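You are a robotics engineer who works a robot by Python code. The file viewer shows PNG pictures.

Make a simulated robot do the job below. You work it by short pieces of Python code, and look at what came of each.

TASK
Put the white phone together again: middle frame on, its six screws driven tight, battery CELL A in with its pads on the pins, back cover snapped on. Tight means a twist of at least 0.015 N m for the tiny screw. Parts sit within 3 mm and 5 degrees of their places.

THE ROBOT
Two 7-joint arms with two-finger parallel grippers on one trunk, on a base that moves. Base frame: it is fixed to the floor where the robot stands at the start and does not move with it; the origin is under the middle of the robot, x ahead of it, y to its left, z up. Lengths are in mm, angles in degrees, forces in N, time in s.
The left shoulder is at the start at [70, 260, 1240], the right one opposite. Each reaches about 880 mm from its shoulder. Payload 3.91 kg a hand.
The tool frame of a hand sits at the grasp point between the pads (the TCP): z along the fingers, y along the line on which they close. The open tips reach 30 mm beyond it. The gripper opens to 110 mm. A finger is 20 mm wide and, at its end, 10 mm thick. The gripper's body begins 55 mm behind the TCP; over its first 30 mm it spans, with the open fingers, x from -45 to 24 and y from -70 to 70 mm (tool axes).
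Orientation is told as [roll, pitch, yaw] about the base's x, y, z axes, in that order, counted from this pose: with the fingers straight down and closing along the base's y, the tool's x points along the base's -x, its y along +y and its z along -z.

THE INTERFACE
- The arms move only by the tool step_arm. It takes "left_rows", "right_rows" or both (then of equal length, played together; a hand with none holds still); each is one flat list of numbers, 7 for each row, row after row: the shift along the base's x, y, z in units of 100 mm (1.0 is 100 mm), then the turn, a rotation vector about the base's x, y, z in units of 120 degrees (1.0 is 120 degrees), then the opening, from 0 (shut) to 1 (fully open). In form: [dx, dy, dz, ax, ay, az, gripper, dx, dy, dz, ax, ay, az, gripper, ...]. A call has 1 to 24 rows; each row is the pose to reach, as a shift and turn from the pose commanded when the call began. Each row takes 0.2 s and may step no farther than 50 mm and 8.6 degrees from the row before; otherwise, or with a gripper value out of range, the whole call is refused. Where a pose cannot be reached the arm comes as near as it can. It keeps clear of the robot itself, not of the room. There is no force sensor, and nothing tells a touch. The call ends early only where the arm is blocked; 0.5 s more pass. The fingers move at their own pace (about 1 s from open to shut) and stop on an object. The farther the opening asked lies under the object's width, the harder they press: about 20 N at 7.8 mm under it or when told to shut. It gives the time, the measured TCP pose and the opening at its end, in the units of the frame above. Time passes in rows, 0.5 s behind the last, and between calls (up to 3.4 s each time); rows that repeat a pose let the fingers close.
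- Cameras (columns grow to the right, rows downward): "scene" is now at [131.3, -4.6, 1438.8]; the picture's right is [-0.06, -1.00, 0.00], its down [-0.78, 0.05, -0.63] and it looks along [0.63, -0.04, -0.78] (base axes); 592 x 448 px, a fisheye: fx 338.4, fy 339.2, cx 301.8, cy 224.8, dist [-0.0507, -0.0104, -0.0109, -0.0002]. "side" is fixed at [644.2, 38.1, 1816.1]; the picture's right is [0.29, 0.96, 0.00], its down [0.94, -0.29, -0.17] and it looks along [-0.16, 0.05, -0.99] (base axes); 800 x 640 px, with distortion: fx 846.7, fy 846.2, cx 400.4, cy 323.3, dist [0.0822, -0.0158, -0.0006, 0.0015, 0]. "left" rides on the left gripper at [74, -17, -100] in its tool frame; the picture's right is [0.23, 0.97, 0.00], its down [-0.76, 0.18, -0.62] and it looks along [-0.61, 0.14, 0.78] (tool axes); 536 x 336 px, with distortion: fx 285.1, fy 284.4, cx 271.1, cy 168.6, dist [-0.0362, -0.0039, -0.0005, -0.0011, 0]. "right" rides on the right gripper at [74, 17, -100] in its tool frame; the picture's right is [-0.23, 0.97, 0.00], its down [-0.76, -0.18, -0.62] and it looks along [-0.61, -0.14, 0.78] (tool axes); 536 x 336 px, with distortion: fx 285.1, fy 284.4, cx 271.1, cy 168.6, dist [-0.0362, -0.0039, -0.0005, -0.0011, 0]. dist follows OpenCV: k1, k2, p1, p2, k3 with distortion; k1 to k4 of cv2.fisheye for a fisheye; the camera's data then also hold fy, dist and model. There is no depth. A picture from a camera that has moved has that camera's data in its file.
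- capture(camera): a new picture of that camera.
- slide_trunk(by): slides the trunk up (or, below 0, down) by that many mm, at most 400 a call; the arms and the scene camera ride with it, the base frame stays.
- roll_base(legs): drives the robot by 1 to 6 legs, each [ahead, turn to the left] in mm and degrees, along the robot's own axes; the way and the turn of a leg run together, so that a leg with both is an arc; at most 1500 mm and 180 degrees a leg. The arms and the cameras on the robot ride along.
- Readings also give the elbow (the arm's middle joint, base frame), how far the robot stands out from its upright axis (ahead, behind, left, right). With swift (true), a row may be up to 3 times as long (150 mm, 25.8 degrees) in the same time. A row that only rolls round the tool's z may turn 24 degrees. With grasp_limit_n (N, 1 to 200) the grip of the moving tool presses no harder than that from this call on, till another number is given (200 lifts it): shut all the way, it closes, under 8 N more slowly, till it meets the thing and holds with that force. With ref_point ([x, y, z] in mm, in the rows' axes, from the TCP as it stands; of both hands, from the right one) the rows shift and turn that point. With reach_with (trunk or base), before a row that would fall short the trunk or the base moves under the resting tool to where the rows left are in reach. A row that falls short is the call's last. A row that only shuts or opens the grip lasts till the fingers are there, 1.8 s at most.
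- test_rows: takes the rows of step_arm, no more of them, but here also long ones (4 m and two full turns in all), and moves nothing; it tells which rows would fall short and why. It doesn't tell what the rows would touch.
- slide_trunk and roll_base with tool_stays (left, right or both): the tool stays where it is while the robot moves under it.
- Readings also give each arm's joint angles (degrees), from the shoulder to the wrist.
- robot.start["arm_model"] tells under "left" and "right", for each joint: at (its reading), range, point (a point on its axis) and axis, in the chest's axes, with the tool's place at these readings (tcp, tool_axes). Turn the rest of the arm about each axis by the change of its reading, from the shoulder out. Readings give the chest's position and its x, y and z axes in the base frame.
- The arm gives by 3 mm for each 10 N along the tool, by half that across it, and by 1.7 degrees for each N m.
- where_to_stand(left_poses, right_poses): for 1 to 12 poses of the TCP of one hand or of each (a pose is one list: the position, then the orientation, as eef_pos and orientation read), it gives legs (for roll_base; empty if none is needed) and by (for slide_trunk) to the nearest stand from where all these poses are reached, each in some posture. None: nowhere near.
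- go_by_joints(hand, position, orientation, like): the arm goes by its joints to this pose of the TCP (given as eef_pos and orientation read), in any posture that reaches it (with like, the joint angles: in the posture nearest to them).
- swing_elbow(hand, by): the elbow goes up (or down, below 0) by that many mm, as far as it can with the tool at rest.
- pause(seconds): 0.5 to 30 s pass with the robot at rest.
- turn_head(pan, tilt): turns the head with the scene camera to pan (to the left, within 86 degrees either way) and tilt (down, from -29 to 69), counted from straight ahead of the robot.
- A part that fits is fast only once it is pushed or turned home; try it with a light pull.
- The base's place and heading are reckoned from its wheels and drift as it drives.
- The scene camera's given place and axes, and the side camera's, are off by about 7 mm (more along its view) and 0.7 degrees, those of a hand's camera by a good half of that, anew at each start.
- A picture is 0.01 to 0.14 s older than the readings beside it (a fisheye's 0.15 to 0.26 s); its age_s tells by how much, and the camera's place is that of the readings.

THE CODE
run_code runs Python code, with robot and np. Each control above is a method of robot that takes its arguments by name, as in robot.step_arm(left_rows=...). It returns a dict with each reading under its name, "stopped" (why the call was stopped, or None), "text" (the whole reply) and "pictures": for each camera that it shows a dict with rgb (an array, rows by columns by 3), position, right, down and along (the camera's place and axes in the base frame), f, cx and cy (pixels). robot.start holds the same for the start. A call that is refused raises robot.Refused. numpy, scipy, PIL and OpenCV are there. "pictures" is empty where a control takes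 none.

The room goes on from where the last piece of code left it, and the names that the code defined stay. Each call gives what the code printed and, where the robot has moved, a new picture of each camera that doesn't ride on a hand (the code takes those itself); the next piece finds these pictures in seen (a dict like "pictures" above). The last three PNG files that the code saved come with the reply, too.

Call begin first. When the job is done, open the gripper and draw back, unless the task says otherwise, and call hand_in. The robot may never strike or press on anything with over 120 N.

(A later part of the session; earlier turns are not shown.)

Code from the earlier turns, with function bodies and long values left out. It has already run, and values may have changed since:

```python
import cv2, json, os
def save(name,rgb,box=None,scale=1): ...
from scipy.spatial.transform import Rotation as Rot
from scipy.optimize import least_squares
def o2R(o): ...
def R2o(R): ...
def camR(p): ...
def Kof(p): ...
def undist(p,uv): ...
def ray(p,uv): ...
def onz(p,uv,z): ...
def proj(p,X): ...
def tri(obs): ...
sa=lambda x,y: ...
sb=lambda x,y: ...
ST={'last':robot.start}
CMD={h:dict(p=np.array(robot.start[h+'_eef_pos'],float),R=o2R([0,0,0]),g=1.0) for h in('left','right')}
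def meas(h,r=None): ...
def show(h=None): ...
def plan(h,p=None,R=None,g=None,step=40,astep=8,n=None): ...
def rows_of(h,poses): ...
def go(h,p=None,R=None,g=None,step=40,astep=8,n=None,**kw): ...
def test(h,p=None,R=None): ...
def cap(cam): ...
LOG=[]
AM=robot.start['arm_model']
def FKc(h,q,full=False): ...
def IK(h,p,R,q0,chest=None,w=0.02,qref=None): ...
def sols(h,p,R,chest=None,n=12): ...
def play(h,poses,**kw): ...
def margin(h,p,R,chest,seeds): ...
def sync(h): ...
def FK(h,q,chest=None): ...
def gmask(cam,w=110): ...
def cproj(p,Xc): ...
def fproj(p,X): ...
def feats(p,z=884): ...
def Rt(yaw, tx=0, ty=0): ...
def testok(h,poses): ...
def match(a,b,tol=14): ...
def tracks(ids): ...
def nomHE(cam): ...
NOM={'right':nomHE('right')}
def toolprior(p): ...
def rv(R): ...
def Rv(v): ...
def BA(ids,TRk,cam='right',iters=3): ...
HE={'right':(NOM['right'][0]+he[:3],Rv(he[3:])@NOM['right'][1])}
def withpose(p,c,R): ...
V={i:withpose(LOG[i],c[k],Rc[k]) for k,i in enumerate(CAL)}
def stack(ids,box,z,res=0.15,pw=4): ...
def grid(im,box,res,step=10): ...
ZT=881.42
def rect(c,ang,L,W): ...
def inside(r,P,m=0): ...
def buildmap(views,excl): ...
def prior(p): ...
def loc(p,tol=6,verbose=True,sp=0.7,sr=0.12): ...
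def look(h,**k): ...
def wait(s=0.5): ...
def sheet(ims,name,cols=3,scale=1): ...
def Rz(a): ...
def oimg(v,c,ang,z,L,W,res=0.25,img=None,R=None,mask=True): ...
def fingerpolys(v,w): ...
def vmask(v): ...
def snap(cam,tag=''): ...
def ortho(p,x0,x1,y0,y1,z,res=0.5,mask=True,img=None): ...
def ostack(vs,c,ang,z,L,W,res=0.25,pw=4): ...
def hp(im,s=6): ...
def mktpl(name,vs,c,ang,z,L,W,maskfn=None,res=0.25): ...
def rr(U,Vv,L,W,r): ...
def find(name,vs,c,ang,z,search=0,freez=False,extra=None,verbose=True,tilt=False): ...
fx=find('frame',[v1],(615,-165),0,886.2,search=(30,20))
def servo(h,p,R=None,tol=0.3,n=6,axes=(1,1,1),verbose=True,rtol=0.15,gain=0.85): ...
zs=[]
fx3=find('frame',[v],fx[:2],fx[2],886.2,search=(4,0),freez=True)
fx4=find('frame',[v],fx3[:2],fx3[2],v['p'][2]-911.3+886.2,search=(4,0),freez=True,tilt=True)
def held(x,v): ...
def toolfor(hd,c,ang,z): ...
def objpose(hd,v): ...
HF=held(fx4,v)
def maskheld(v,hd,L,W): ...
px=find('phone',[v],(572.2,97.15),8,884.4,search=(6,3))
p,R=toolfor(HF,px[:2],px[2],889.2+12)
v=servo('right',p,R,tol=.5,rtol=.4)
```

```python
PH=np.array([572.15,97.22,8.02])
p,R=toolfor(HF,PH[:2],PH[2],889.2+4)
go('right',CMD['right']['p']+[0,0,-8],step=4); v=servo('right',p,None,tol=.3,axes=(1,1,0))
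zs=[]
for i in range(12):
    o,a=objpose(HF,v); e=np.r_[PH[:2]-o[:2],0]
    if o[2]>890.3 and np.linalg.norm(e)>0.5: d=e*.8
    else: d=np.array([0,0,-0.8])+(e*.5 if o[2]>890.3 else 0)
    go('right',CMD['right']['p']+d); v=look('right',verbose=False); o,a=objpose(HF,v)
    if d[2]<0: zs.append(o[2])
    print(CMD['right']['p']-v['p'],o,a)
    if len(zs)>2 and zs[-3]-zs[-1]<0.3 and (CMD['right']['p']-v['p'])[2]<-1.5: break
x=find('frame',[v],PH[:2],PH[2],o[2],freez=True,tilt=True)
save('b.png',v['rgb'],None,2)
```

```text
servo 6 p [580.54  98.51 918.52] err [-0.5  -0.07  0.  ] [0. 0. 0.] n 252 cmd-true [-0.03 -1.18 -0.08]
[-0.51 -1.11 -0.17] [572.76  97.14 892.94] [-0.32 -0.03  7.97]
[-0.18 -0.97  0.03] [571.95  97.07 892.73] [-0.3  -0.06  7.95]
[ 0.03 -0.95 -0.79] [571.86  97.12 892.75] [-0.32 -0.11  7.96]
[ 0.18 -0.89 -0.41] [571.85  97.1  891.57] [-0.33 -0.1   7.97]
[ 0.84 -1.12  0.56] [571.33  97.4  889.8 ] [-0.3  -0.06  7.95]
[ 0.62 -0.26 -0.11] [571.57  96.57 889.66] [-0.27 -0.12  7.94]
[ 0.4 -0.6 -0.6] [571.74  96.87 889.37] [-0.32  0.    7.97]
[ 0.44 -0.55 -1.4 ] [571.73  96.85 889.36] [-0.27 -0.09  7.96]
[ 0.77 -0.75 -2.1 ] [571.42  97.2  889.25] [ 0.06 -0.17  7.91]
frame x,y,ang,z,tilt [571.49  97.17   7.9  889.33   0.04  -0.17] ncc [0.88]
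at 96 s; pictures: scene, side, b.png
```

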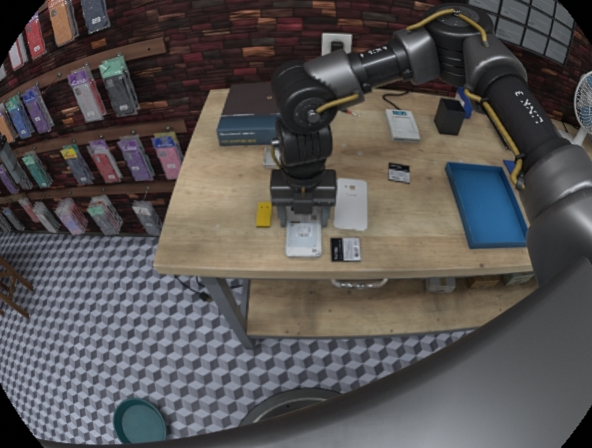

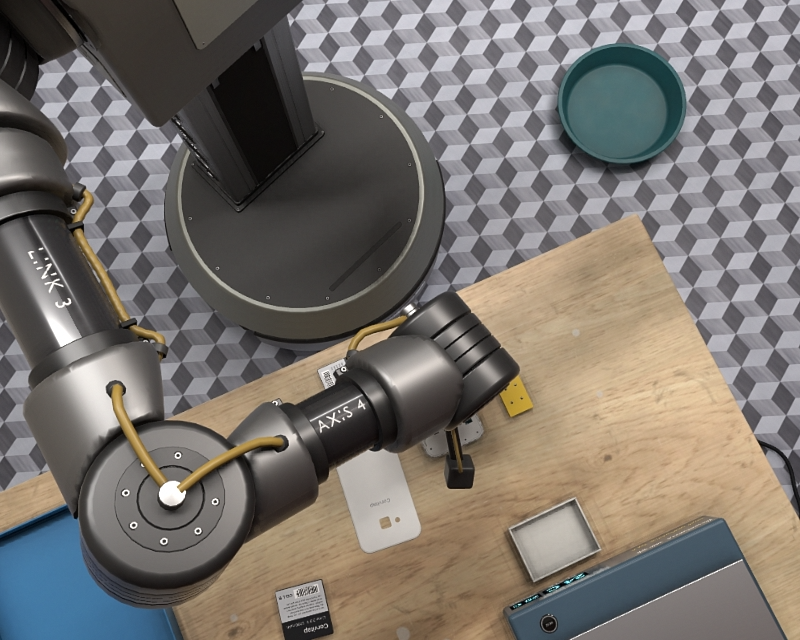

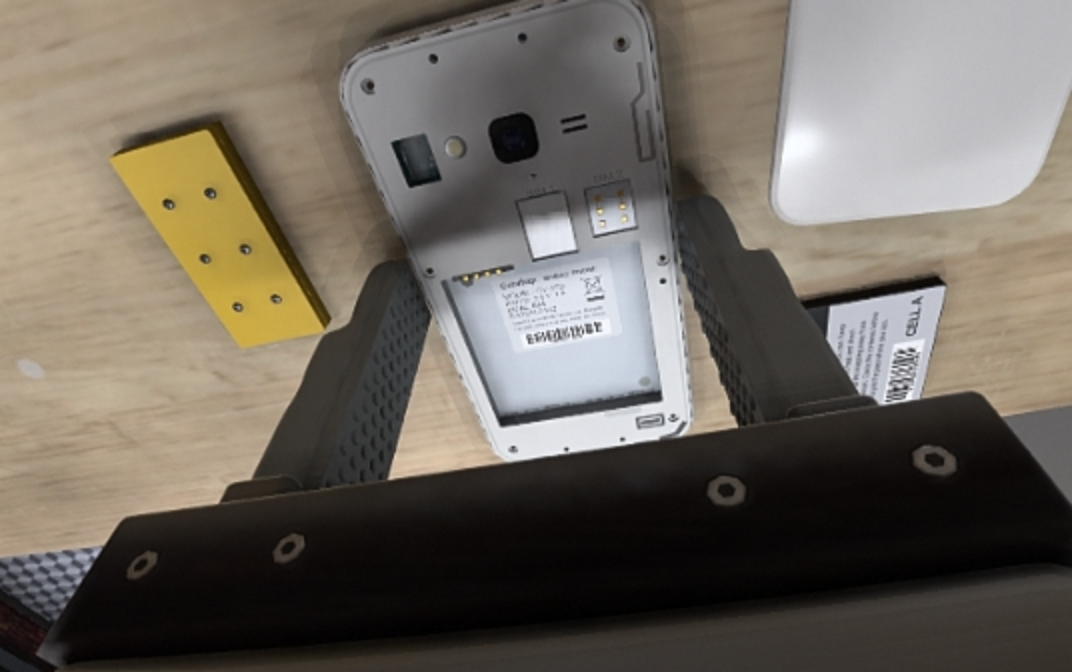

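```python
bay=lambda U,Vv:(U>-38)&(U<2)&(np.abs(Vv)<23)
px=find('phone',[v],PH[:2],PH[2],884.4,extra=bay)
go('right',CMD['right']['p']+[0,0,-2]); wait(.5); v=look('right'); x=find('frame',[v],PH[:2],PH[2],889.3,freez=True,tilt=True); px=find('phone',[v],PH[:2],PH[2],884.4,extra=bay)
go('right',CMD['right']['p']+[0,0,3.5]); go('right',g=82/110); go('right',n=2)
go('right',CMD['right']['p']+[0,0,25],step=10); va=look('right')
go('right',[575,100,940],[0,0,250],g=1); vb=look('right')
go('right',[575,100,940],[0,0,310]); vc=look('right')
go('right',[575,100,940],[0,0,190]);go('right',[575,100,940],[0,0,100]); vd=look('right')
vs=[va,vb,vc,vd]
x=find('frame',vs,PH[:2],PH[2],889.3,freez=True,tilt=True); px=find('phone',vs,PH[:2],PH[2],884.4,extra=bay,freez=True)
save('a.png',vd['rgb'],None,2); save('b.png',ostack(vs,x[:2],x[2],x[3],142,80,.14))
```

```text
phone x,y,ang,z,tilt [571.48  97.16   7.93 884.4    0.     0.  ] ncc [0.9]
loc 93 p [579.26  98.53 914.91] o [   0.17    0.35 -171.83] n 240 / 336 sd [0.04 0.07 0.04] vs read [0.44 0.01 0.18]
frame x,y,ang,z,tilt [571.5   97.31   7.95 889.3    0.02  -0.09] ncc [0.88]
phone x,y,ang,z,tilt [571.49  97.28   7.95 884.4    0.     0.  ] ncc [0.9]
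loc 94 p [578.78  98.08 939.26] o [   0.23    0.4  -171.84] n 361 / 474 sd [0.04 0.06 0.03] vs read [-1.02 -0.66 -0.09]
loc 95 p [574.37 100.65 940.19] o [   0.14   -0.   -110.16] n 101 / 168 sd [0.1  0.09 0.07] vs read [-0.77 -0.46 -0.13]
loc 96 p [573.43 100.66 940.5 ] o [ -0.06  -0.12 -49.75] n 58 / 110 sd [0.1  0.13 0.11] vs read [-0.76  0.04 -0.71]
loc 97 p [573.92 101.55 940.61] o [-0.09  0.08 99.83] n 204 / 287 sd [0.09 0.09 0.06] vs read [ 0.02 -1.16 -0.24]
frame x,y,ang,z,tilt [571.11  97.29   7.98 889.37  -0.07  -0.18] ncc [0.89 0.89 0.88 0.88]
phone x,y,ang,z,tilt [571.11  97.34   8.06 884.51   0.     0.  ] ncc [0.92 0.93 0.91 0.87]
at 109 s; pictures: scene, side, a.png, b.png
```

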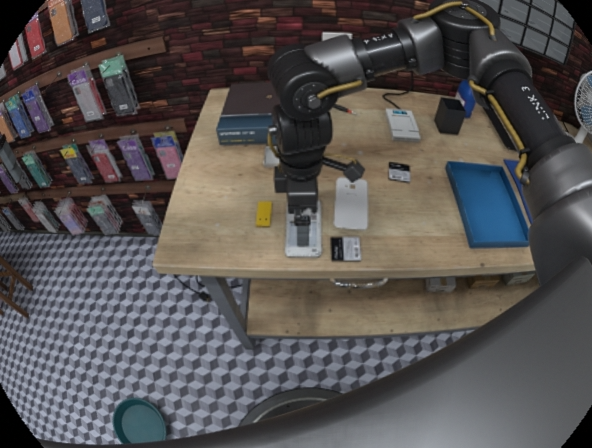

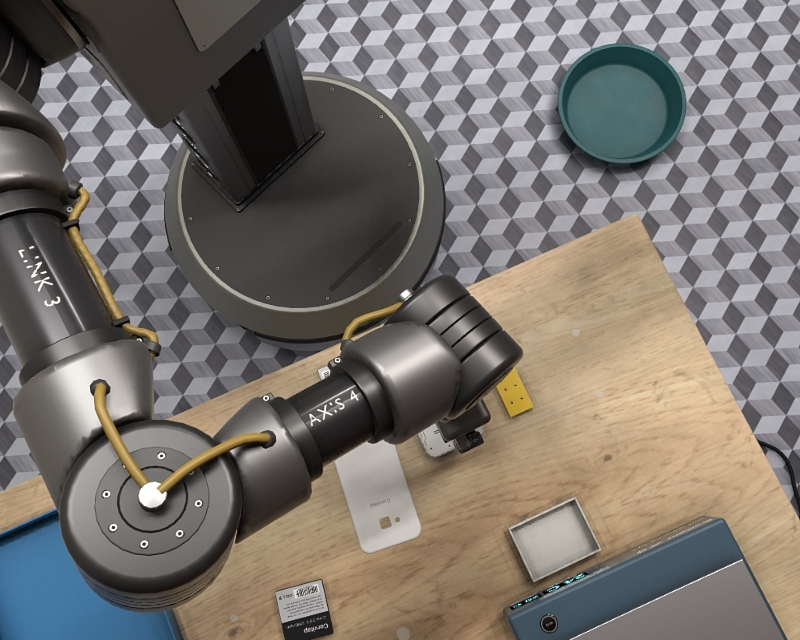

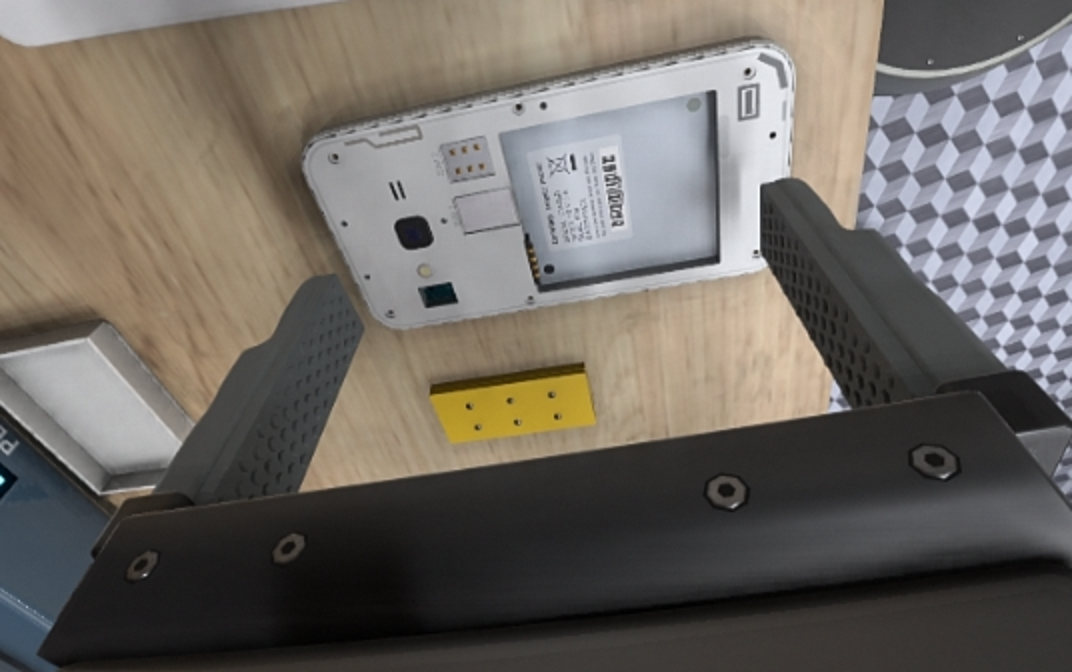

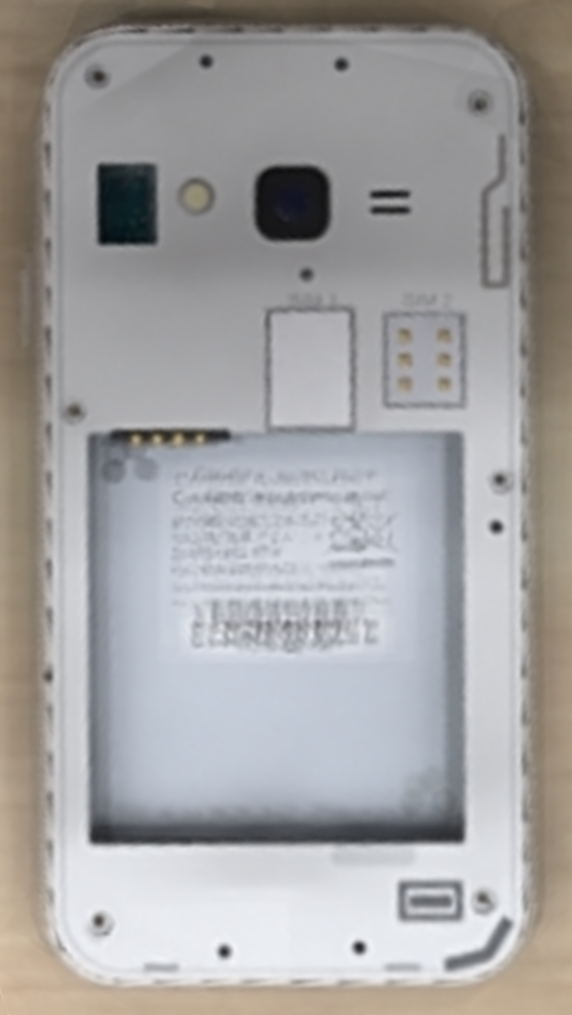

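```python
PH=np.array([571.11,97.31,8.0])
p,R=toolfor(HF,PH[:2],PH[2],889.35)
go('right',p+[0,0,25],[0,0,188],g=80/110); go('right',p+[0,0,4],step=10); v=servo('right',p+[0,0,.5],[0,0,188],tol=.6,rtol=.4)
go('right',g=.5,grasp_limit_n=10);go('right',n=3); v=look('right'); show('right')
x=find('frame',[v],PH[:2],PH[2],889.3,freez=True,tilt=True); px=find('phone',[v],PH[:2],PH[2],884.4,extra=bay,freez=True)
go('right',CMD['right']['p']+[0,0,3.5],n=3); v=look('right')
x=find('frame',[v],PH[:2],PH[2],892,search=(3,0),freez=True,tilt=True); px=find('phone',[v],PH[:2],PH[2],x[3]-4.9,search=(3,0),extra=bay,freez=True)
save('a.png',v['rgb'],None,2)
```

```text
servo 6 p [579.35  98.15 914.78] err [-0.35  0.38  0.74] [-0.39  0.06  0.08] n 224 cmd-true [1.   0.15 0.93]
loc 105 p [579.27  98.71 915.68] o [  -0.34    0.07 -172.07] n 247 / 333 sd [0.04 0.07 0.03] vs read [ 1.09  0.27 -0.7 ]
right t 118.6 pos [579.0, 98.4, 916.7] ori [-0.4, 0.1, -172.2] w 68.9 cmd [580.35  98.3  915.71] [  -0.19    0.09 -172.14] J [100.8, 18.3, -121.2, 106.7, -60.3, 2.0, 16.9]
frame x,y,ang,z,tilt [570.51  97.59   7.97 889.35   0.06  -0.11] ncc [0.88]
phone x,y,ang,z,tilt [570.56  97.58   8.01 884.47   0.     0.  ] ncc [0.89]
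loc 106 p [579.33  98.94 918.28] o [  -0.33    0.06 -172.03] n 239 / 346 sd [0.04 0.06 0.03] vs read [ 0.53 -0.18  0.04]
frame x,y,ang,z,tilt [570.57  97.81   8.01 891.95   0.05  -0.11] ncc [0.88]
phone x,y,ang,z,tilt [570.65  97.79   8.03 887.11   0.     0.  ] ncc [0.89]
at 119 s; pictures: scene, side, a.png
```

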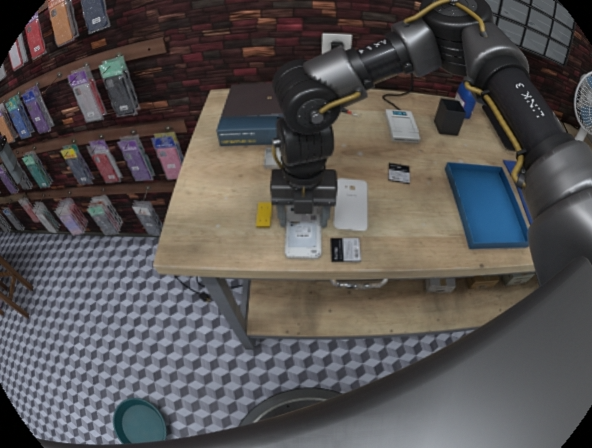

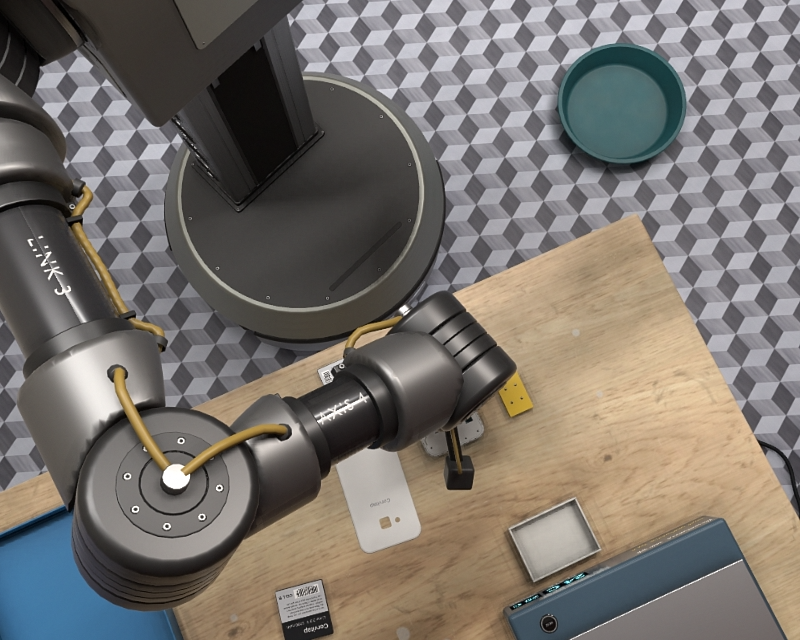

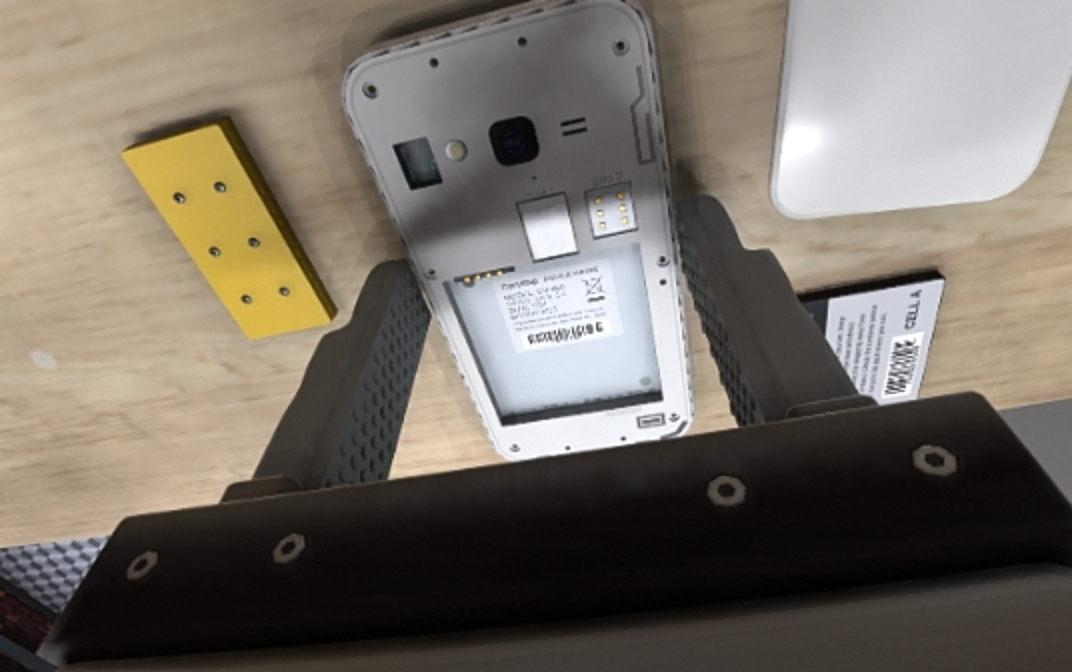

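```python
go('right',CMD['right']['p']+[0,0,-3.8],n=3); v=look('right')
go('right',g=82/110); go('right',n=2); go('right',CMD['right']['p']+[0,0,25],step=10); va=look('right')
x=find('frame',[va],PH[:2],PH[2],889.35); PH=x[:3].copy()
go('right',[575,110,985],[0,0,270],g=0.15);go('right',[575,110,985],[0,0,350]); v=look('right'); show('right')
def roll(h,deg,step=24,dp=(0,0,0),**kw):
    c=CMD[h];n=int(np.ceil(abs(deg)/step-1e-9)) or 1
    return play(h,[(c['p']+np.array(dp)*(i+1)/n,c['R']@Rz(deg*(i+1)/n),c['g']) for i in range(n)],**kw)
for i in range(7):
    roll('right',46,23); v=look('right',verbose=False); print(v['p'],R2o(v['R']),v['n'],ST['last']['right_joint angles'],ST['last']['time'])
roll('right',-322,23); v=look('right',verbose=False); print(v['p'],R2o(v['R']),v['n'],ST['last']['right_joint angles'],ST['last']['time'])
roll('right',322,23); v=look('right',verbose=False); print(v['p'],R2o(v['R']),v['n'],ST['last']['right_joint angles'],ST['last']['time'])
roll('right',-161,23); v=look('right',verbose=False); print(v['p'],R2o(v['R']),v['n'],ST['last']['right_joint angles'],ST['last']['time'])
```

```text
loc 107 p [578.42  98.97 915.59] o [  -0.36    0.08 -172.07] n 242 / 340 sd [0.04 0.05 0.03] vs read [ 0.39 -0.11 -0.1 ]
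loc 108 p [579.22 100.03 940.55] o [  -0.37    0.01 -172.09] n 350 / 454 sd [0.05 0.06 0.03] vs read [ 0.63 -0.37  0.03]
frame x,y,ang,z,tilt [569.83  97.92   7.96 889.35   0.     0.  ] ncc [0.89]
loc 109 p [574.79 111.21 985.13] o [-0.16 -0.02 -9.95] n 512 / 625 sd [0.06 0.05 0.03] vs read [-0.43 -0.76 -0.1 ]
right t 128.1 pos [574.8, 112.3, 984.9] ori [-0.1, 0.0, -10.1] w 16.8 cmd [575. 110. 985.] [  0.   0. -10.] J [114.1, 14.6, -126.1, 109.7, -54.9, 12.7, -139.9]
[574.2  110.68 984.53] [ -0.28  -0.05 -56.25] 210 [111.0, 16.4, -120.8, 109.2, -60.5, 11.5, -94.8] 129.0
[574.9  111.19 984.96] [  -0.12   -0.07 -102.3 ] 288 [108.5, 17.7, -116.9, 108.8, -64.6, 10.2, -49.8] 129.8
[574.04 110.94 985.32] [  -0.07   -0.12 -148.15] 495 [106.3, 18.7, -112.9, 108.6, -68.5, 9.3, -4.7] 130.6
[574.4  110.76 984.96] [ -0.19  -0.09 165.71] 538 [106.0, 18.9, -112.9, 108.6, -68.4, 8.8, 41.4] 131.5
[574.25 110.6  985.28] [ -0.19  -0.07 119.92] 356 [106.2, 18.9, -112.8, 108.9, -68.6, 8.7, 87.4] 132.3
[573.92 110.88 984.69] [-0.26 -0.17 73.88] 520 [106.4, 18.7, -112.8, 108.9, -68.7, 8.9, 133.6] 133.1
NOTE None ['right hand out of reach, approached as far as the arm can: row 2 (row 2: joint 5, 7 at its end (1 is at the shoulder); short by 1.0 mm and 4.0 degrees)']
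[574.95 110.49 984.62] [-0.02 -0.01 31.6 ] 548 [97.2, 21.0, -97.5, 107.1, -83.3, 5.0, 173.0] 134.5
[574.59 110.72 984.38] [ 0.05 -0.16 -5.8 ] 518 [115.4, 14.3, -127.0, 110.3, -53.9, 13.1, -143.5] 137.7
[575.55 110.08 984.23] [-0.13 -0.05 31.82] 545 [97.5, 21.0, -98.3, 107.1, -82.7, 5.0, 172.7] 141.5
[574.79 111.08 985.54] [   0.17    0.07 -166.99] 499 [110.9, 17.1, -119.1, 109.3, -62.4, 11.5, 15.5] 143.5
at 143 s; pictures: scene, side
```

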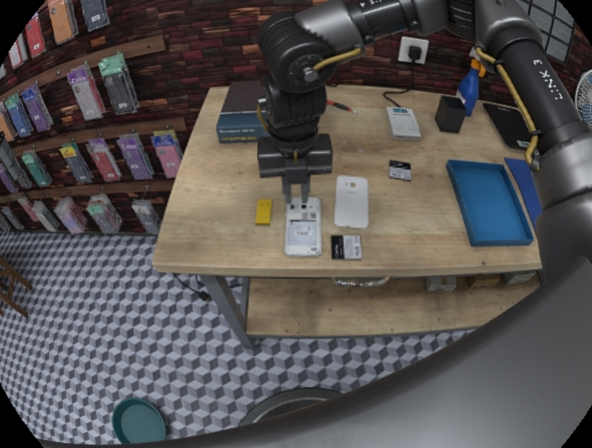

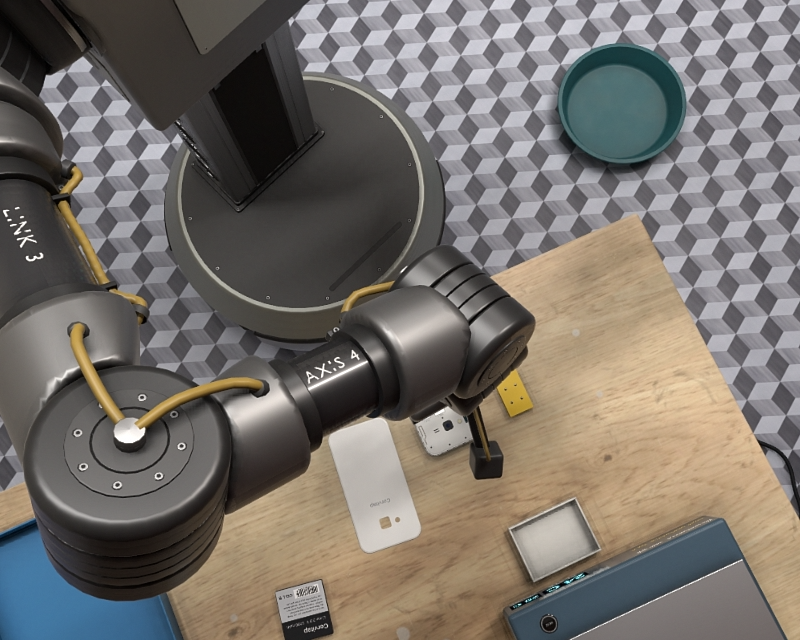

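```python
go('right',[560,-60,1060],[0,0,190],g=1);go('right',[530,-230,1090],[0,0,170]); show('right')
sync('left'); snap('left'); NOM['left']=nomHE('left'); HE['left']=NOM['left']
def tgo(h,pos,R=None,**k):
    pl=plan(h,pos,R); t=testok(h,pl)
    if 'every row' not in t: print('skip',pos,t[:260]); return False
    return go(h,pos,R,**k)
tgo('left',[440,380,1120],[0,0,120]); show('left')
LC=[]
for pos,R in [([510,230,1000],Rt(160,0,-10)),([530,210,960],Rt(200,0,-10)),([540,190,950],Rt(250,-10,-15)),([540,190,950],Rt(300,-20,-15)),([560,160,960],Rt(250,-30,-20)),([570,150,960],Rt(190,-15,-30)),([570,160,960],Rt(130,-15,-25)),([560,180,960],Rt(80,-10,-20)),([540,220,960],Rt(80,0,0)),([540,230,960],Rt(140,0,0)),([540,240,960],Rt(200,0,0)),([540,240,960],Rt(260,0,0)),([540,240,960],Rt(310,0,0)),([520,240,1000],Rt(220,0,0))]:
    if not tgo('left',pos,R): continue
    v=loc(snap('left'),tol=10,sp=4,sr=.6,verbose=False); LC.append(v['id']); print(v['id'],v['n'],v['dx'],v['J'])
```

```text
NOTE None ['right hand out of reach, approached as far as the arm can: row 3 (row 3: joint 3, 4 at its end (1 is at the shoulder); short by 12.0 mm and 1.0 degrees)']
right t 146.4 pos [548.9, -150.8, 1079.0] ori [0.2, 0.0, 179.4] w 109.8 cmd [ 548.9 -150.8 1079. ] [  0.2   0.  179.4] J [150.6, 50.3, -146.3, 143.8, -60.6, 17.3, 18.9]
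skip [440, 380, 1120] left hand would fall short: row 4, 5, 6, 7, 8, 9, 10, 11, 12 (row 4: joint 5, 7 at its end (1 is at the shoulder); short by 12.0 mm and 5.0 degrees; another posture of the arm reaches the last pose; with reach_with the robot looks for a place from which the ro
left t 146.4 pos [364.8, 567.7, 1208.8] ori [0.0, 0.0, 28.8] w 109.9 cmd [ 364.8  567.7 1208.8] [ 0.   0.  28.8] J [138.4, 35.9, -127.9, 91.6, -84.3, 37.1, 134.5]
skip [510, 230, 1000] left hand would fall short: row 4, 5, 6, 7, 8, 9, 10, 11, 12, 13, 14, 15, 16, 17 (row 4: joint 5, 7 at its end (1 is at the shoulder); short by 23.0 mm and 7.0 degrees; another posture of the arm reaches the last pose; with reach_with the robot looks for a pla
skip [530, 210, 960] left hand would fall short: row 4, 5, 6, 7, 8, 9, 10, 11, 12, 13, 14, 15, 16, 17, 18, 19, 20, 21, 22 (row 4: joint 5, 7 at its end (1 is at the shoulder); short by 15.0 mm and 5.0 degrees; another posture of the arm reaches the last pose; with reach_with the r
121 175 [ 0.47  1.27  5.74 -0.58  0.08  0.52] [107.4, -2.8, -122.7, 99.4, -40.6, 0.5, 53.7]
122 207 [-0.93  3.65  4.61 -0.42 -0.17  0.74] [99.6, 6.0, -113.8, 99.2, -41.5, 0.8, 95.0]
123 140 [ 0.19  2.6   5.08 -0.62  0.2   0.43] [99.9, 5.7, -118.8, 98.6, -25.4, 0.5, 44.9]
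124 108 [-1.48 -1.54  6.57 -0.53  0.39  0.31] [107.3, -5.2, -125.1, 102.6, -29.5, -16.7, -4.5]
125 157 [-3.44 -1.59  5.24 -0.15  0.46  0.58] [108.5, -4.7, -125.6, 100.2, -29.6, -8.6, -65.0]
126 211 [-3.8  -0.1   5.27  0.13  0.27  0.7 ] [109.6, -5.2, -125.4, 98.8, -35.6, -2.6, -114.8]
127 237 [-3.25 -1.63  6.54  0.43  0.15  0.66] [109.8, -10.2, -125.2, 85.7, -52.2, 22.3, -121.3]
128 196 [-0.39 -4.02  6.03  0.1   0.52  0.63] [104.1, -6.2, -115.4, 83.8, -64.6, 16.8, -67.8]
129 196 [ 1.65 -2.28  5.91 -0.33  0.36  0.62] [100.9, -3.9, -109.7, 82.4, -71.0, 13.4, -11.8]
130 393 [ 2.4   0.37  5.28 -0.45 -0.21  0.73] [100.4, -3.9, -110.4, 82.7, -70.3, 12.9, 48.1]
131 196 [ 1.01  1.29  5.48 -0.16 -0.34  0.76] [100.6, -3.9, -109.4, 82.3, -71.5, 13.1, 97.8]
132 260 [ 2.48 -2.33  5.63 -0.5   0.13  0.72] [112.2, -3.7, -118.7, 92.6, -59.0, 20.6, 17.5]
at 172 s; pictures: scene, side
```

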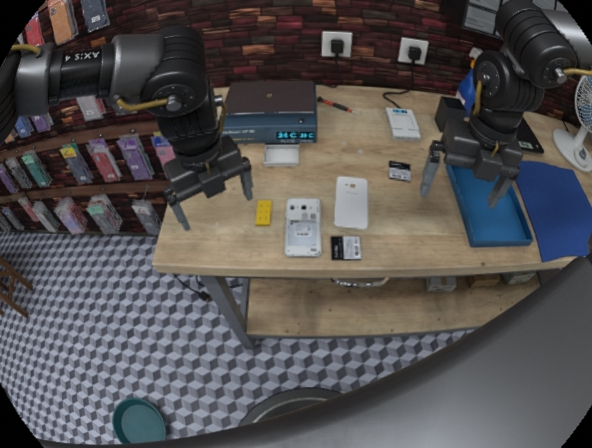

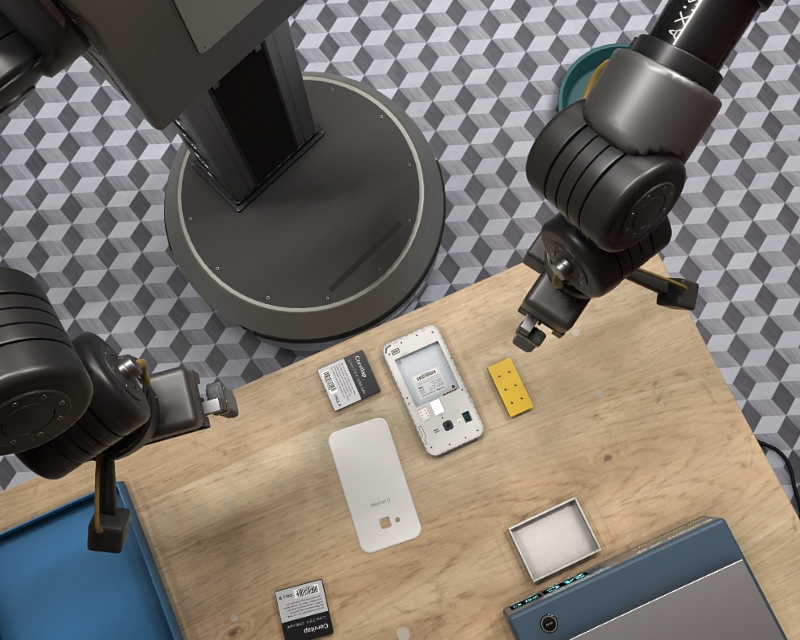

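```python
def solveHE(cam,ids,world=True):
    t0,Rn=NOM[cam];pr=[toolprior(LOG[i]) for i in ids]
    def f(x):
        out=[]
        for i,(tp,tR) in zip(ids,pr):
            v=V[i]; out+=list((v['position']-(tp+x[6:9]+tR@(t0+x[:3])))/.6)+list(rv(camR(v)@(tR@Rv(x[3:6])@Rn).T)/.08)
        return np.r_[out,x[6:9]/(1 if world else .01)]
    s=least_squares(f,np.zeros(9)); print(s.x,'rms',np.sqrt(np.mean(s.fun**2)))
    return t0+s.x[:3],Rv(s.x[3:6])@Rn
HE['left']=solveHE('left',LC)
for i in LC: loc(LOG[i],verbose=False)
HE['left']=solveHE('left',LC)
for i in LC: print(i,loc(LOG[i],verbose=False)['dx'])
_=solveHE('right',[i for i in V if LOG[i]['cam']=='right'])
for ch in ([205,0,1240,-50],[205,0,1240,-60],[205,0,1160,-55],[215,-60,1200,-50]):
    print(ch); sols('left',[985,25,912],[0,0,64.5],ch,8)
```

```text
[ 1.83  0.99 -5.38 -0.22 -0.38 -0.68 -0.2  -0.8  -0.13] rms 0.6311695003277229
[ 1.82  0.97 -5.29 -0.22 -0.39 -0.68 -0.19 -0.79 -0.03] rms 0.5507119297856865
121 [-0.56 -0.23 -0.38  0.01  0.04 -0.03]
122 [-0.76 -0.57 -0.2  -0.01 -0.02  0.06]
123 [-0.28 -0.94 -0.28 -0.01 -0.   -0.  ]
124 [ 0.21 -1.26  0.21 -0.   -0.02 -0.02]
125 [ 0.07 -0.58  0.   -0.01 -0.05  0.03]
126 [ 0.52 -0.14  0.54 -0.02 -0.02 -0.04]
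127 [-0.8  -0.68  0.7   0.01 -0.   -0.01]
128 [-0.14 -1.36  0.23 -0.02  0.   -0.03]
129 [-0.41 -0.65  0.05  0.    0.08 -0.06]
130 [-0.04 -0.59 -0.56 -0.03 -0.06  0.05]
131 [ 0.16 -1.21 -0.44 -0.03  0.05  0.06]
132 [ 0.08 -1.55 -0.05 -0.03 -0.02  0.01]
[ 1.45  0.91 -1.76  0.3   0.33  0.09  0.   -0.3   0.09] rms 0.6660616343312828
[205, 0, 1240, -50]
Traceback (most recent call last):
  File "code28", line 17, in <module>
    print(ch); sols('left',[985,25,912],[0,0,64.5],ch,8)
               ~~~~^^^^^^^^^^^^^^^^^^^^^^^^^^^^^^^^^^^^^
  File "code6", line 31, in sols
    print('   ',q.round(0),'elbow',(FKc(h,q,True)[2][3]+c).round(0),'margin',np.minimum(q-rg[:,0],rg[:,1]-q).round(0).min())
                                    ~~~~~~~~~~~~~~~~~~~^~
ValueError: operands could not be broadcast together with shapes (3,) (4,)
at 172 s; pictures: none, as the robot has not moved
```

```python
def sols(h,p,R,chest=None,n=12):
    rg=np.array(AM[h]['range']);rs=np.random.RandomState(0);out=[]
    for i in range(n):
        q,e=IK(h,np.array(p,float),R,rs.uniform(rg[:,0],rg[:,1]),chest)
        if e<1 and not any(np.abs(q-o).max()<15 for o in out): out.append(q)
    for q in out: print('   ',q.round(0),'elbow(chest)',(FKc(h,q,True)[2][3]).round(0),'margin',np.minimum(q-rg[:,0],rg[:,1]-q).round(0).min())
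    return out
for ch in ([205,0,1240,-50],[205,0,1240,-60],[205,0,1160,-55]):
    print(ch); sols('left',[985,25,912],[0,0,64.5],ch,8)
def frame_zx(z,x):
    z=np.array(z,float);z/=np.linalg.norm(z);x=np.array(x,float);x-=z*(x@z);x/=np.linalg.norm(x); return np.c_[x,np.cross(z,x),z]
for name,d,az in [('V45',(0,.7,-.7),(0,-.7,-.7)),('V30',(0,.5,-.87),(0.5,-.75,-.43)),('vert',(0,0,-1),(.6,-.8,0)),('vert2',(0,0,-1),(.9,-.4,0))]:
  d=np.array(d)/np.linalg.norm(d)
  for P in ([480,-30,1010],[480,-130,1010]):
    print(name,P);sols('left',P,frame_zx(az,d),[0,0,1240,0],8);print('  right');sols('right',np.array(P)-d*45,frame_zx(d,[1,0,0]),[0,0,1240,0],6)
```

```text
[205, 0, 1240, -50]
    [ -60.  132.    3.   81.  -28.   27. -122.] elbow(chest) [305. 541.  99.] margin 6.0
    [  99.   64. -120.   72.  -69.   10. -147.] elbow(chest) [258. 589.  13.] margin 15.0
    [ 96.  17. 116.  74.  65.  13. -68.] elbow(chest) [422. 400.  26.] margin 19.0
[205, 0, 1240, -60]
    [ -44.  118.  -11.   86.  -32.   23. -128.] elbow(chest) [209. 598. 103.] margin 22.0
    [ 97.  29. 112.  81.  66.  10. -76.] elbow(chest) [386. 468.  26.] margin 18.0
    [  81.   83.  -93.   77.  -78.    2. -151.] elbow(chest) [146. 632. -14.] margin 6.0
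[205, 0, 1160, -55]
    [ -41.  134.  -19.   89.  -22.   33. -119.] elbow(chest) [258. 541. 173.] margin 13.0
    [ -40.  120.    5.   85.  -53.   25. -135.] elbow(chest) [216. 587. 125.] margin 26.0
    [112.  23. 115.  84.  58.  23. -79.] elbow(chest) [388. 432. 114.] margin 26.0
    [ 114.   74. -121.   77.  -84.    8. -149.] elbow(chest) [195. 616.  39.] margin 0.0
V45 [480, -30, 1010]
    [ 83.  24. -87. 108. -47.  -0.  81.] elbow(chest) [425. 387. -44.] margin 36.0
    [ 73.  22. -71. 107. -61.  -4.  77.] elbow(chest) [417. 377. -98.] margin 23.0
  right
    [ 77.  36. -72. 114. -60.   6. -13.] elbow(chest) [ 386. -461.  -60.] margin 24.0
    [ 87.  38. -88. 115. -48.   8. -10.] elbow(chest) [ 387. -468.  -14.] margin 29.0
V45 [480, -130, 1010]
    [ 83.   9. -88.  97. -46.  -3.  84.] elbow(chest) [446. 290. -43.] margin 32.0
    [ 73.   8. -73.  96. -61.  -9.  78.] elbow(chest) [436. 281. -99.] margin 23.0
  right
    [ 78.  51. -73. 115. -59.  16. -22.] elbow(chest) [ 329. -534.  -44.] margin 25.0
    [121.  -9. 147. 114.  79.  11.   5.] elbow(chest) [ 405. -220.  174.] margin 0.0
V30 [480, -30, 1010]
    [ 48.  25. -60. 124. -41. -45.  63.] elbow(chest) [ 344.  397. -224.] margin 20.0
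    [ 38.  18. -43. 124. -56. -46.  60.] elbow(chest) [ 314.  357. -274.] margin 20.0
  right
    [ 94.  28. -87. 112. -63.   7.  -3.] elbow(chest) [ 417. -413.   27.] margin 21.0
V30 [480, -130, 1010]
    [ 52.  11. -68. 114. -34. -51.  60.] elbow(chest) [ 374.  304. -222.] margin 30.0
    [ 29.  -4. -36. 113. -57. -58.  40.] elbow(chest) [ 276.  214. -316.] margin 19.0
  right
    [-58. 145.  47. 118. -28.  18.  -6.] elbow(chest) [ 355. -460.  151.] margin 2.0
    [ 105.   42. -104.  117.  -52.   15.  -10.] elbow(chest) [ 362. -492.   70.] margin 27.0
    [128. -20. 147. 116.  69.  12.  12.] elbow(chest) [ 372. -149.  202.] margin 0.0
vert [480, -30, 1010]
    [ 16.  17. -41. 120. -15. -25.  30.] elbow(chest) [ 194.  351. -347.] margin 24.0
    [ 42.  30. -83. 120.  22. -26.  39.] elbow(chest) [ 303.  422. -252.] margin 24.0
    [  6.  -1. -16. 120. -42. -27.  24.] elbow(chest) [ 139.  246. -373.] margin 22.0
  right
vert [480, -130, 1010]
    [ 21.   6. -53. 111.  -2. -29.  21.] elbow(chest) [ 222.  272. -347.] margin 29.0
    [ 31.  11. -69. 111.  11. -29.  28.] elbow(chest) [ 275.  306. -316.] margin 33.0
    [ 11.  -4. -37. 111. -19. -30.  13.] elbow(chest) [ 164.  212. -365.] margin 19.0
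  right
    [ 119.   16. -117.  111.  -63.   19.    3.] elbow(chest) [ 401. -341.  168.] margin 21.0
vert2 [480, -30, 1010]
    [  8.   2. -57. 121.  39. -32. -14.] elbow(chest) [ 139.  248. -373.] margin 23.0
    [ -5. -11. -37. 122.  15. -30. -20.] elbow(chest) [  59.  171. -369.] margin 12.0
  right
vert2 [480, -130, 1010]
    [ 13. -10. -66. 107.  48. -27. -17.] elbow(chest) [ 163.  167. -356.] margin 13.0
    [  88.  -15. -125.  108.  -32. -103.  156.] elbow(chest) [429. 140. -32.] margin 8.0
  right
    [ 119.   16. -117.  111.  -63.   19.    3.] elbow(chest) [ 401. -341.  168.] margin 21.0
at 172 s; pictures: none, as the robot has not moved
```

```python
tgo('left',[450,330,1090],[0,0,150]); show('left')
r=robot.roll_base(legs=[[0,-28.5],[125,0],[0,-53]]); ST['last']=r; print(r['text']); sync('left');sync('right')
ST['last']=robot.turn_head(pan=55,tilt=42)
```

```text
left t 174.7 pos [449.1, 329.9, 1091.7] ori [0.1, 0.2, 149.6] w 109.9 cmd [ 450.  330. 1090.] [  0.   0. 150.] J [130.0, 10.8, -126.4, 109.9, -51.1, 28.1, -52.9]
time: 180.0
left_eef_pos: [568.7, -342.0, 1091.0]
left_orientation: [0.0, 0.0, 64.9]
left_width: 109.9
left_joint angles: [130.1, 10.8, -126.2, 109.8, -51.3, 28.4, -52.7]
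left_elbow: [666.9, -139.4, 1462.1]
right_eef_pos: [97.6, -482.0, 1078.6]
right_orientation: [0.3, -0.1, 94.5]
right_width: 109.8
right_joint angles: [150.8, 50.0, -146.7, 143.7, -60.2, 17.5, 19.0]
right_elbow: [-118.0, -483.0, 1445.9]
trunk travel left (down, up): [-744.0, 196.0]
robot x, y, heading: [207.5, -3.7, -56.3]
stands out: [561.0, 284.0, 378.0, 618.0]
chest position: [208.5, -1.8, 1233.0]
chest axes: [[0.5552, -0.8317, -0.0002], [0.8317, 0.5552, 0.0001], [0.0, -0.0002, 1.0]]
head pan, tilt: [-20.0, 54.9]
at 182 s; pictures: scene, side
```

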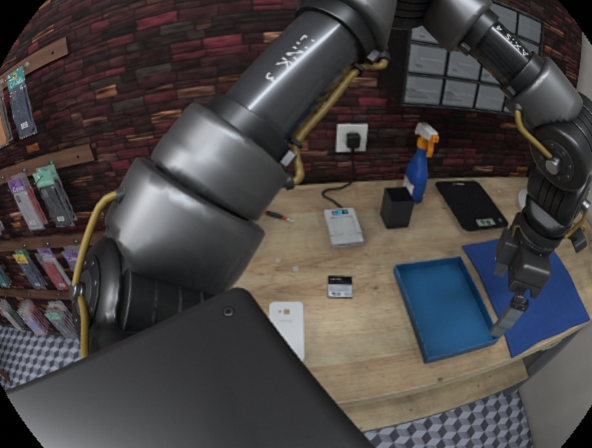

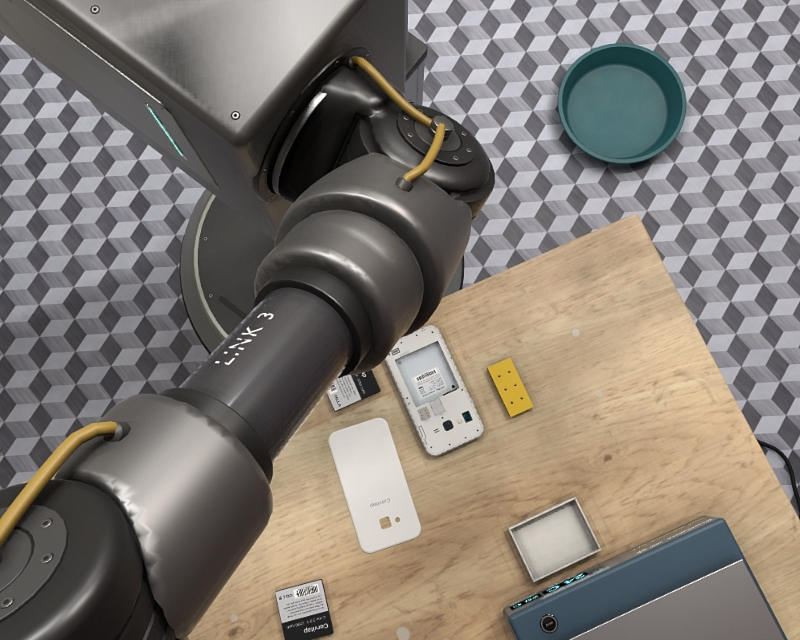

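```python
def rawview(h):
    p=snap(h); v=prior(p)[2]; V[p['id']]=v; return v
DV=[]
for pos,o in [([780,-220,1060],[0,0,65]),([900,-80,1030],[0,0,65]),([970,0,1020],[0,0,65])]:
    if not tgo('left',pos,o): break
    show('left'); DV.append(rawview('left'))
save('a.png',DV[-2]['rgb'],None,2);save('b.png',DV[-1]['rgb'],None,2)
```

```text
left t 183.8 pos [780.9, -217.9, 1056.9] ori [0.1, 0.0, 64.9] w 109.9 cmd [ 780. -220. 1060.] [ 0.  0. 65.] J [125.2, 43.7, -129.0, 108.8, -69.5, 19.3, -88.9]
left t 185.4 pos [898.9, -78.5, 1029.0] ori [0.1, 0.0, 64.9] w 109.9 cmd [ 900.  -80. 1030.] [ 0.  0. 65.] J [132.4, 64.3, -140.1, 100.6, -76.2, 14.9, -118.5]
left t 186.6 pos [969.5, 2.3, 1019.9] ori [0.1, 0.0, 64.9] w 109.9 cmd [ 970.    0. 1020.] [ 0.  0. 65.] J [134.4, 71.8, -142.9, 85.2, -81.1, 13.6, -140.5]
at 187 s; pictures: scene, side, a.png, b.png
```

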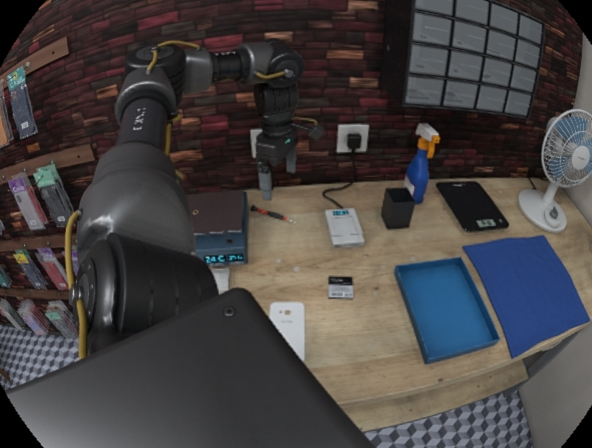

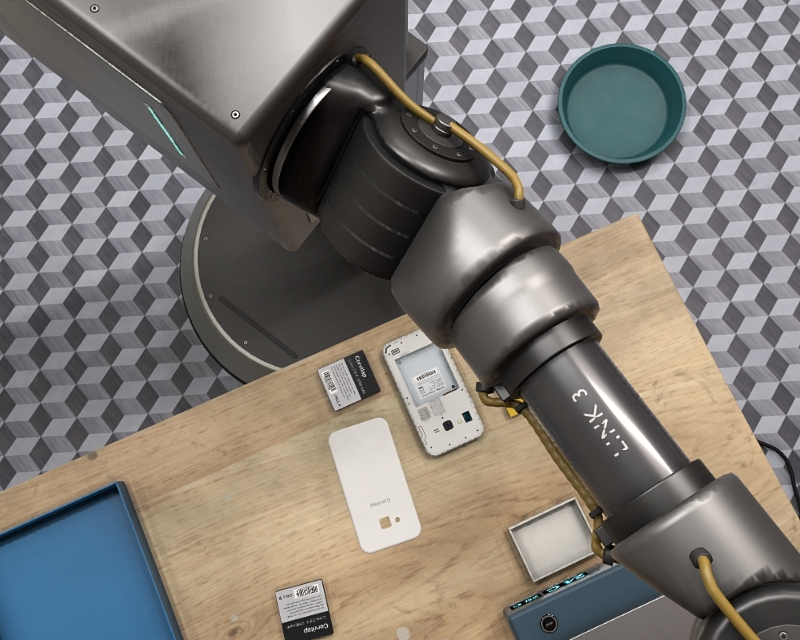

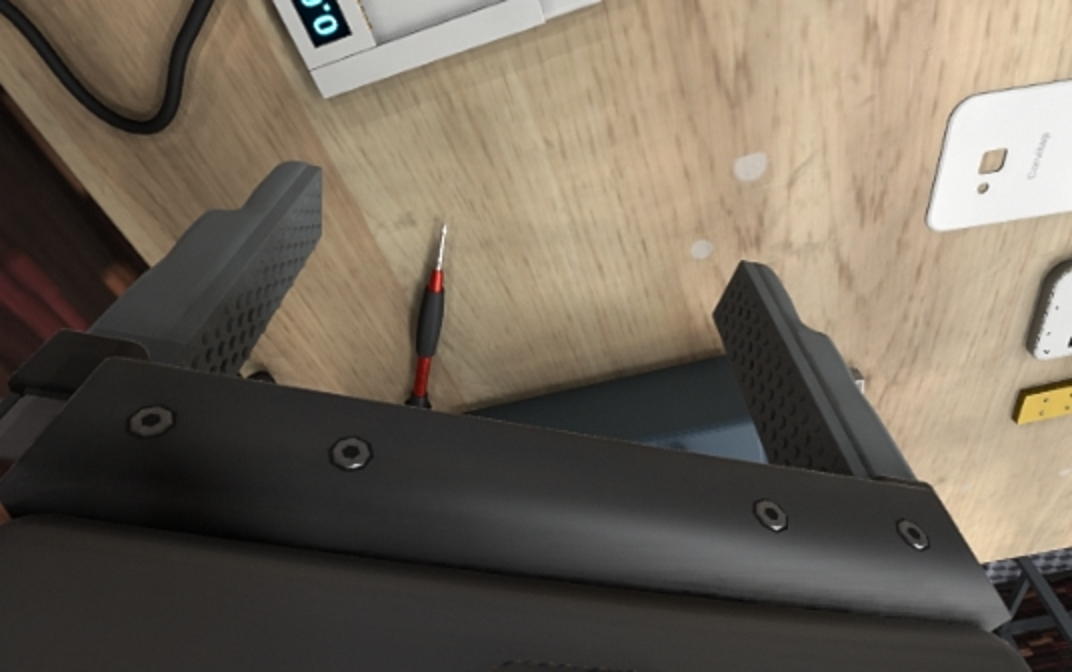

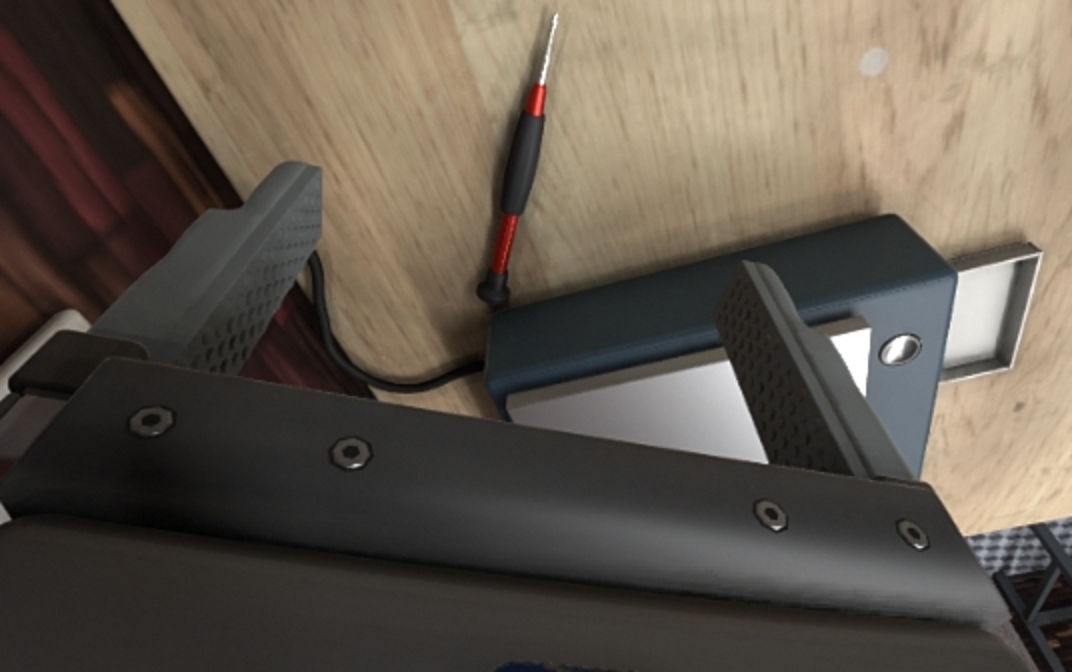

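```python
u2=lambda x,y:((x+.5)/2-.5,(y+.5)/2-.5)
print('tip',*tri([(DV[-2],u2(445,224)),(DV[-1],u2(556,13))]));print('nose',*tri([(DV[-2],u2(438,270)),(DV[-1],u2(540,85))]))
print('spot',*tri([(DV[-2],u2(701,249)),(DV[-1],u2(874,61))]))
print('heater foot',onz(DV[-1],u2(893,214),ZT),onz(DV[-1],u2(492,315),ZT),'cap',onz(DV[-1],u2(493,292),889))
tgo('left',[972,10,955],[0,0,65],g=50/110); show('left'); DV.append(rawview('left'))
save('b.png',DV[-1]['rgb'],None,2)
b=(930,1050,-40,140); sheet([grid(ortho(DV[-2],*b,888,.2)[0],b,.2),grid(ortho(DV[-1],*b,888,.2)[0],b,.2)],'a.png',1)
```

```text
tip [953.43 -35.03 885.76] [array([-0.07, -0.04]), array([0.09, 0.06])]
nose [964.41 -11.35 887.07] [array([-0.02, -0.01]), array([0.03, 0.02])]
spot [831.38   6.   882.34] [array([-0.07, -0.06]), array([0.1 , 0.08])]
heater foot [811.6   79.07 881.42] [1012.98   99.05  881.42] cap [1007.     79.91  889.  ]
left t 188.1 pos [974.2, 10.4, 952.4] ori [0.2, 0.0, 64.9] w 49.8 cmd [972.  10. 955.] [ 0.  0. 65.] J [121.0, 74.4, -136.3, 83.7, -74.9, 9.8, -141.6]
at 188 s; pictures: scene, side, b.png, a.png
```

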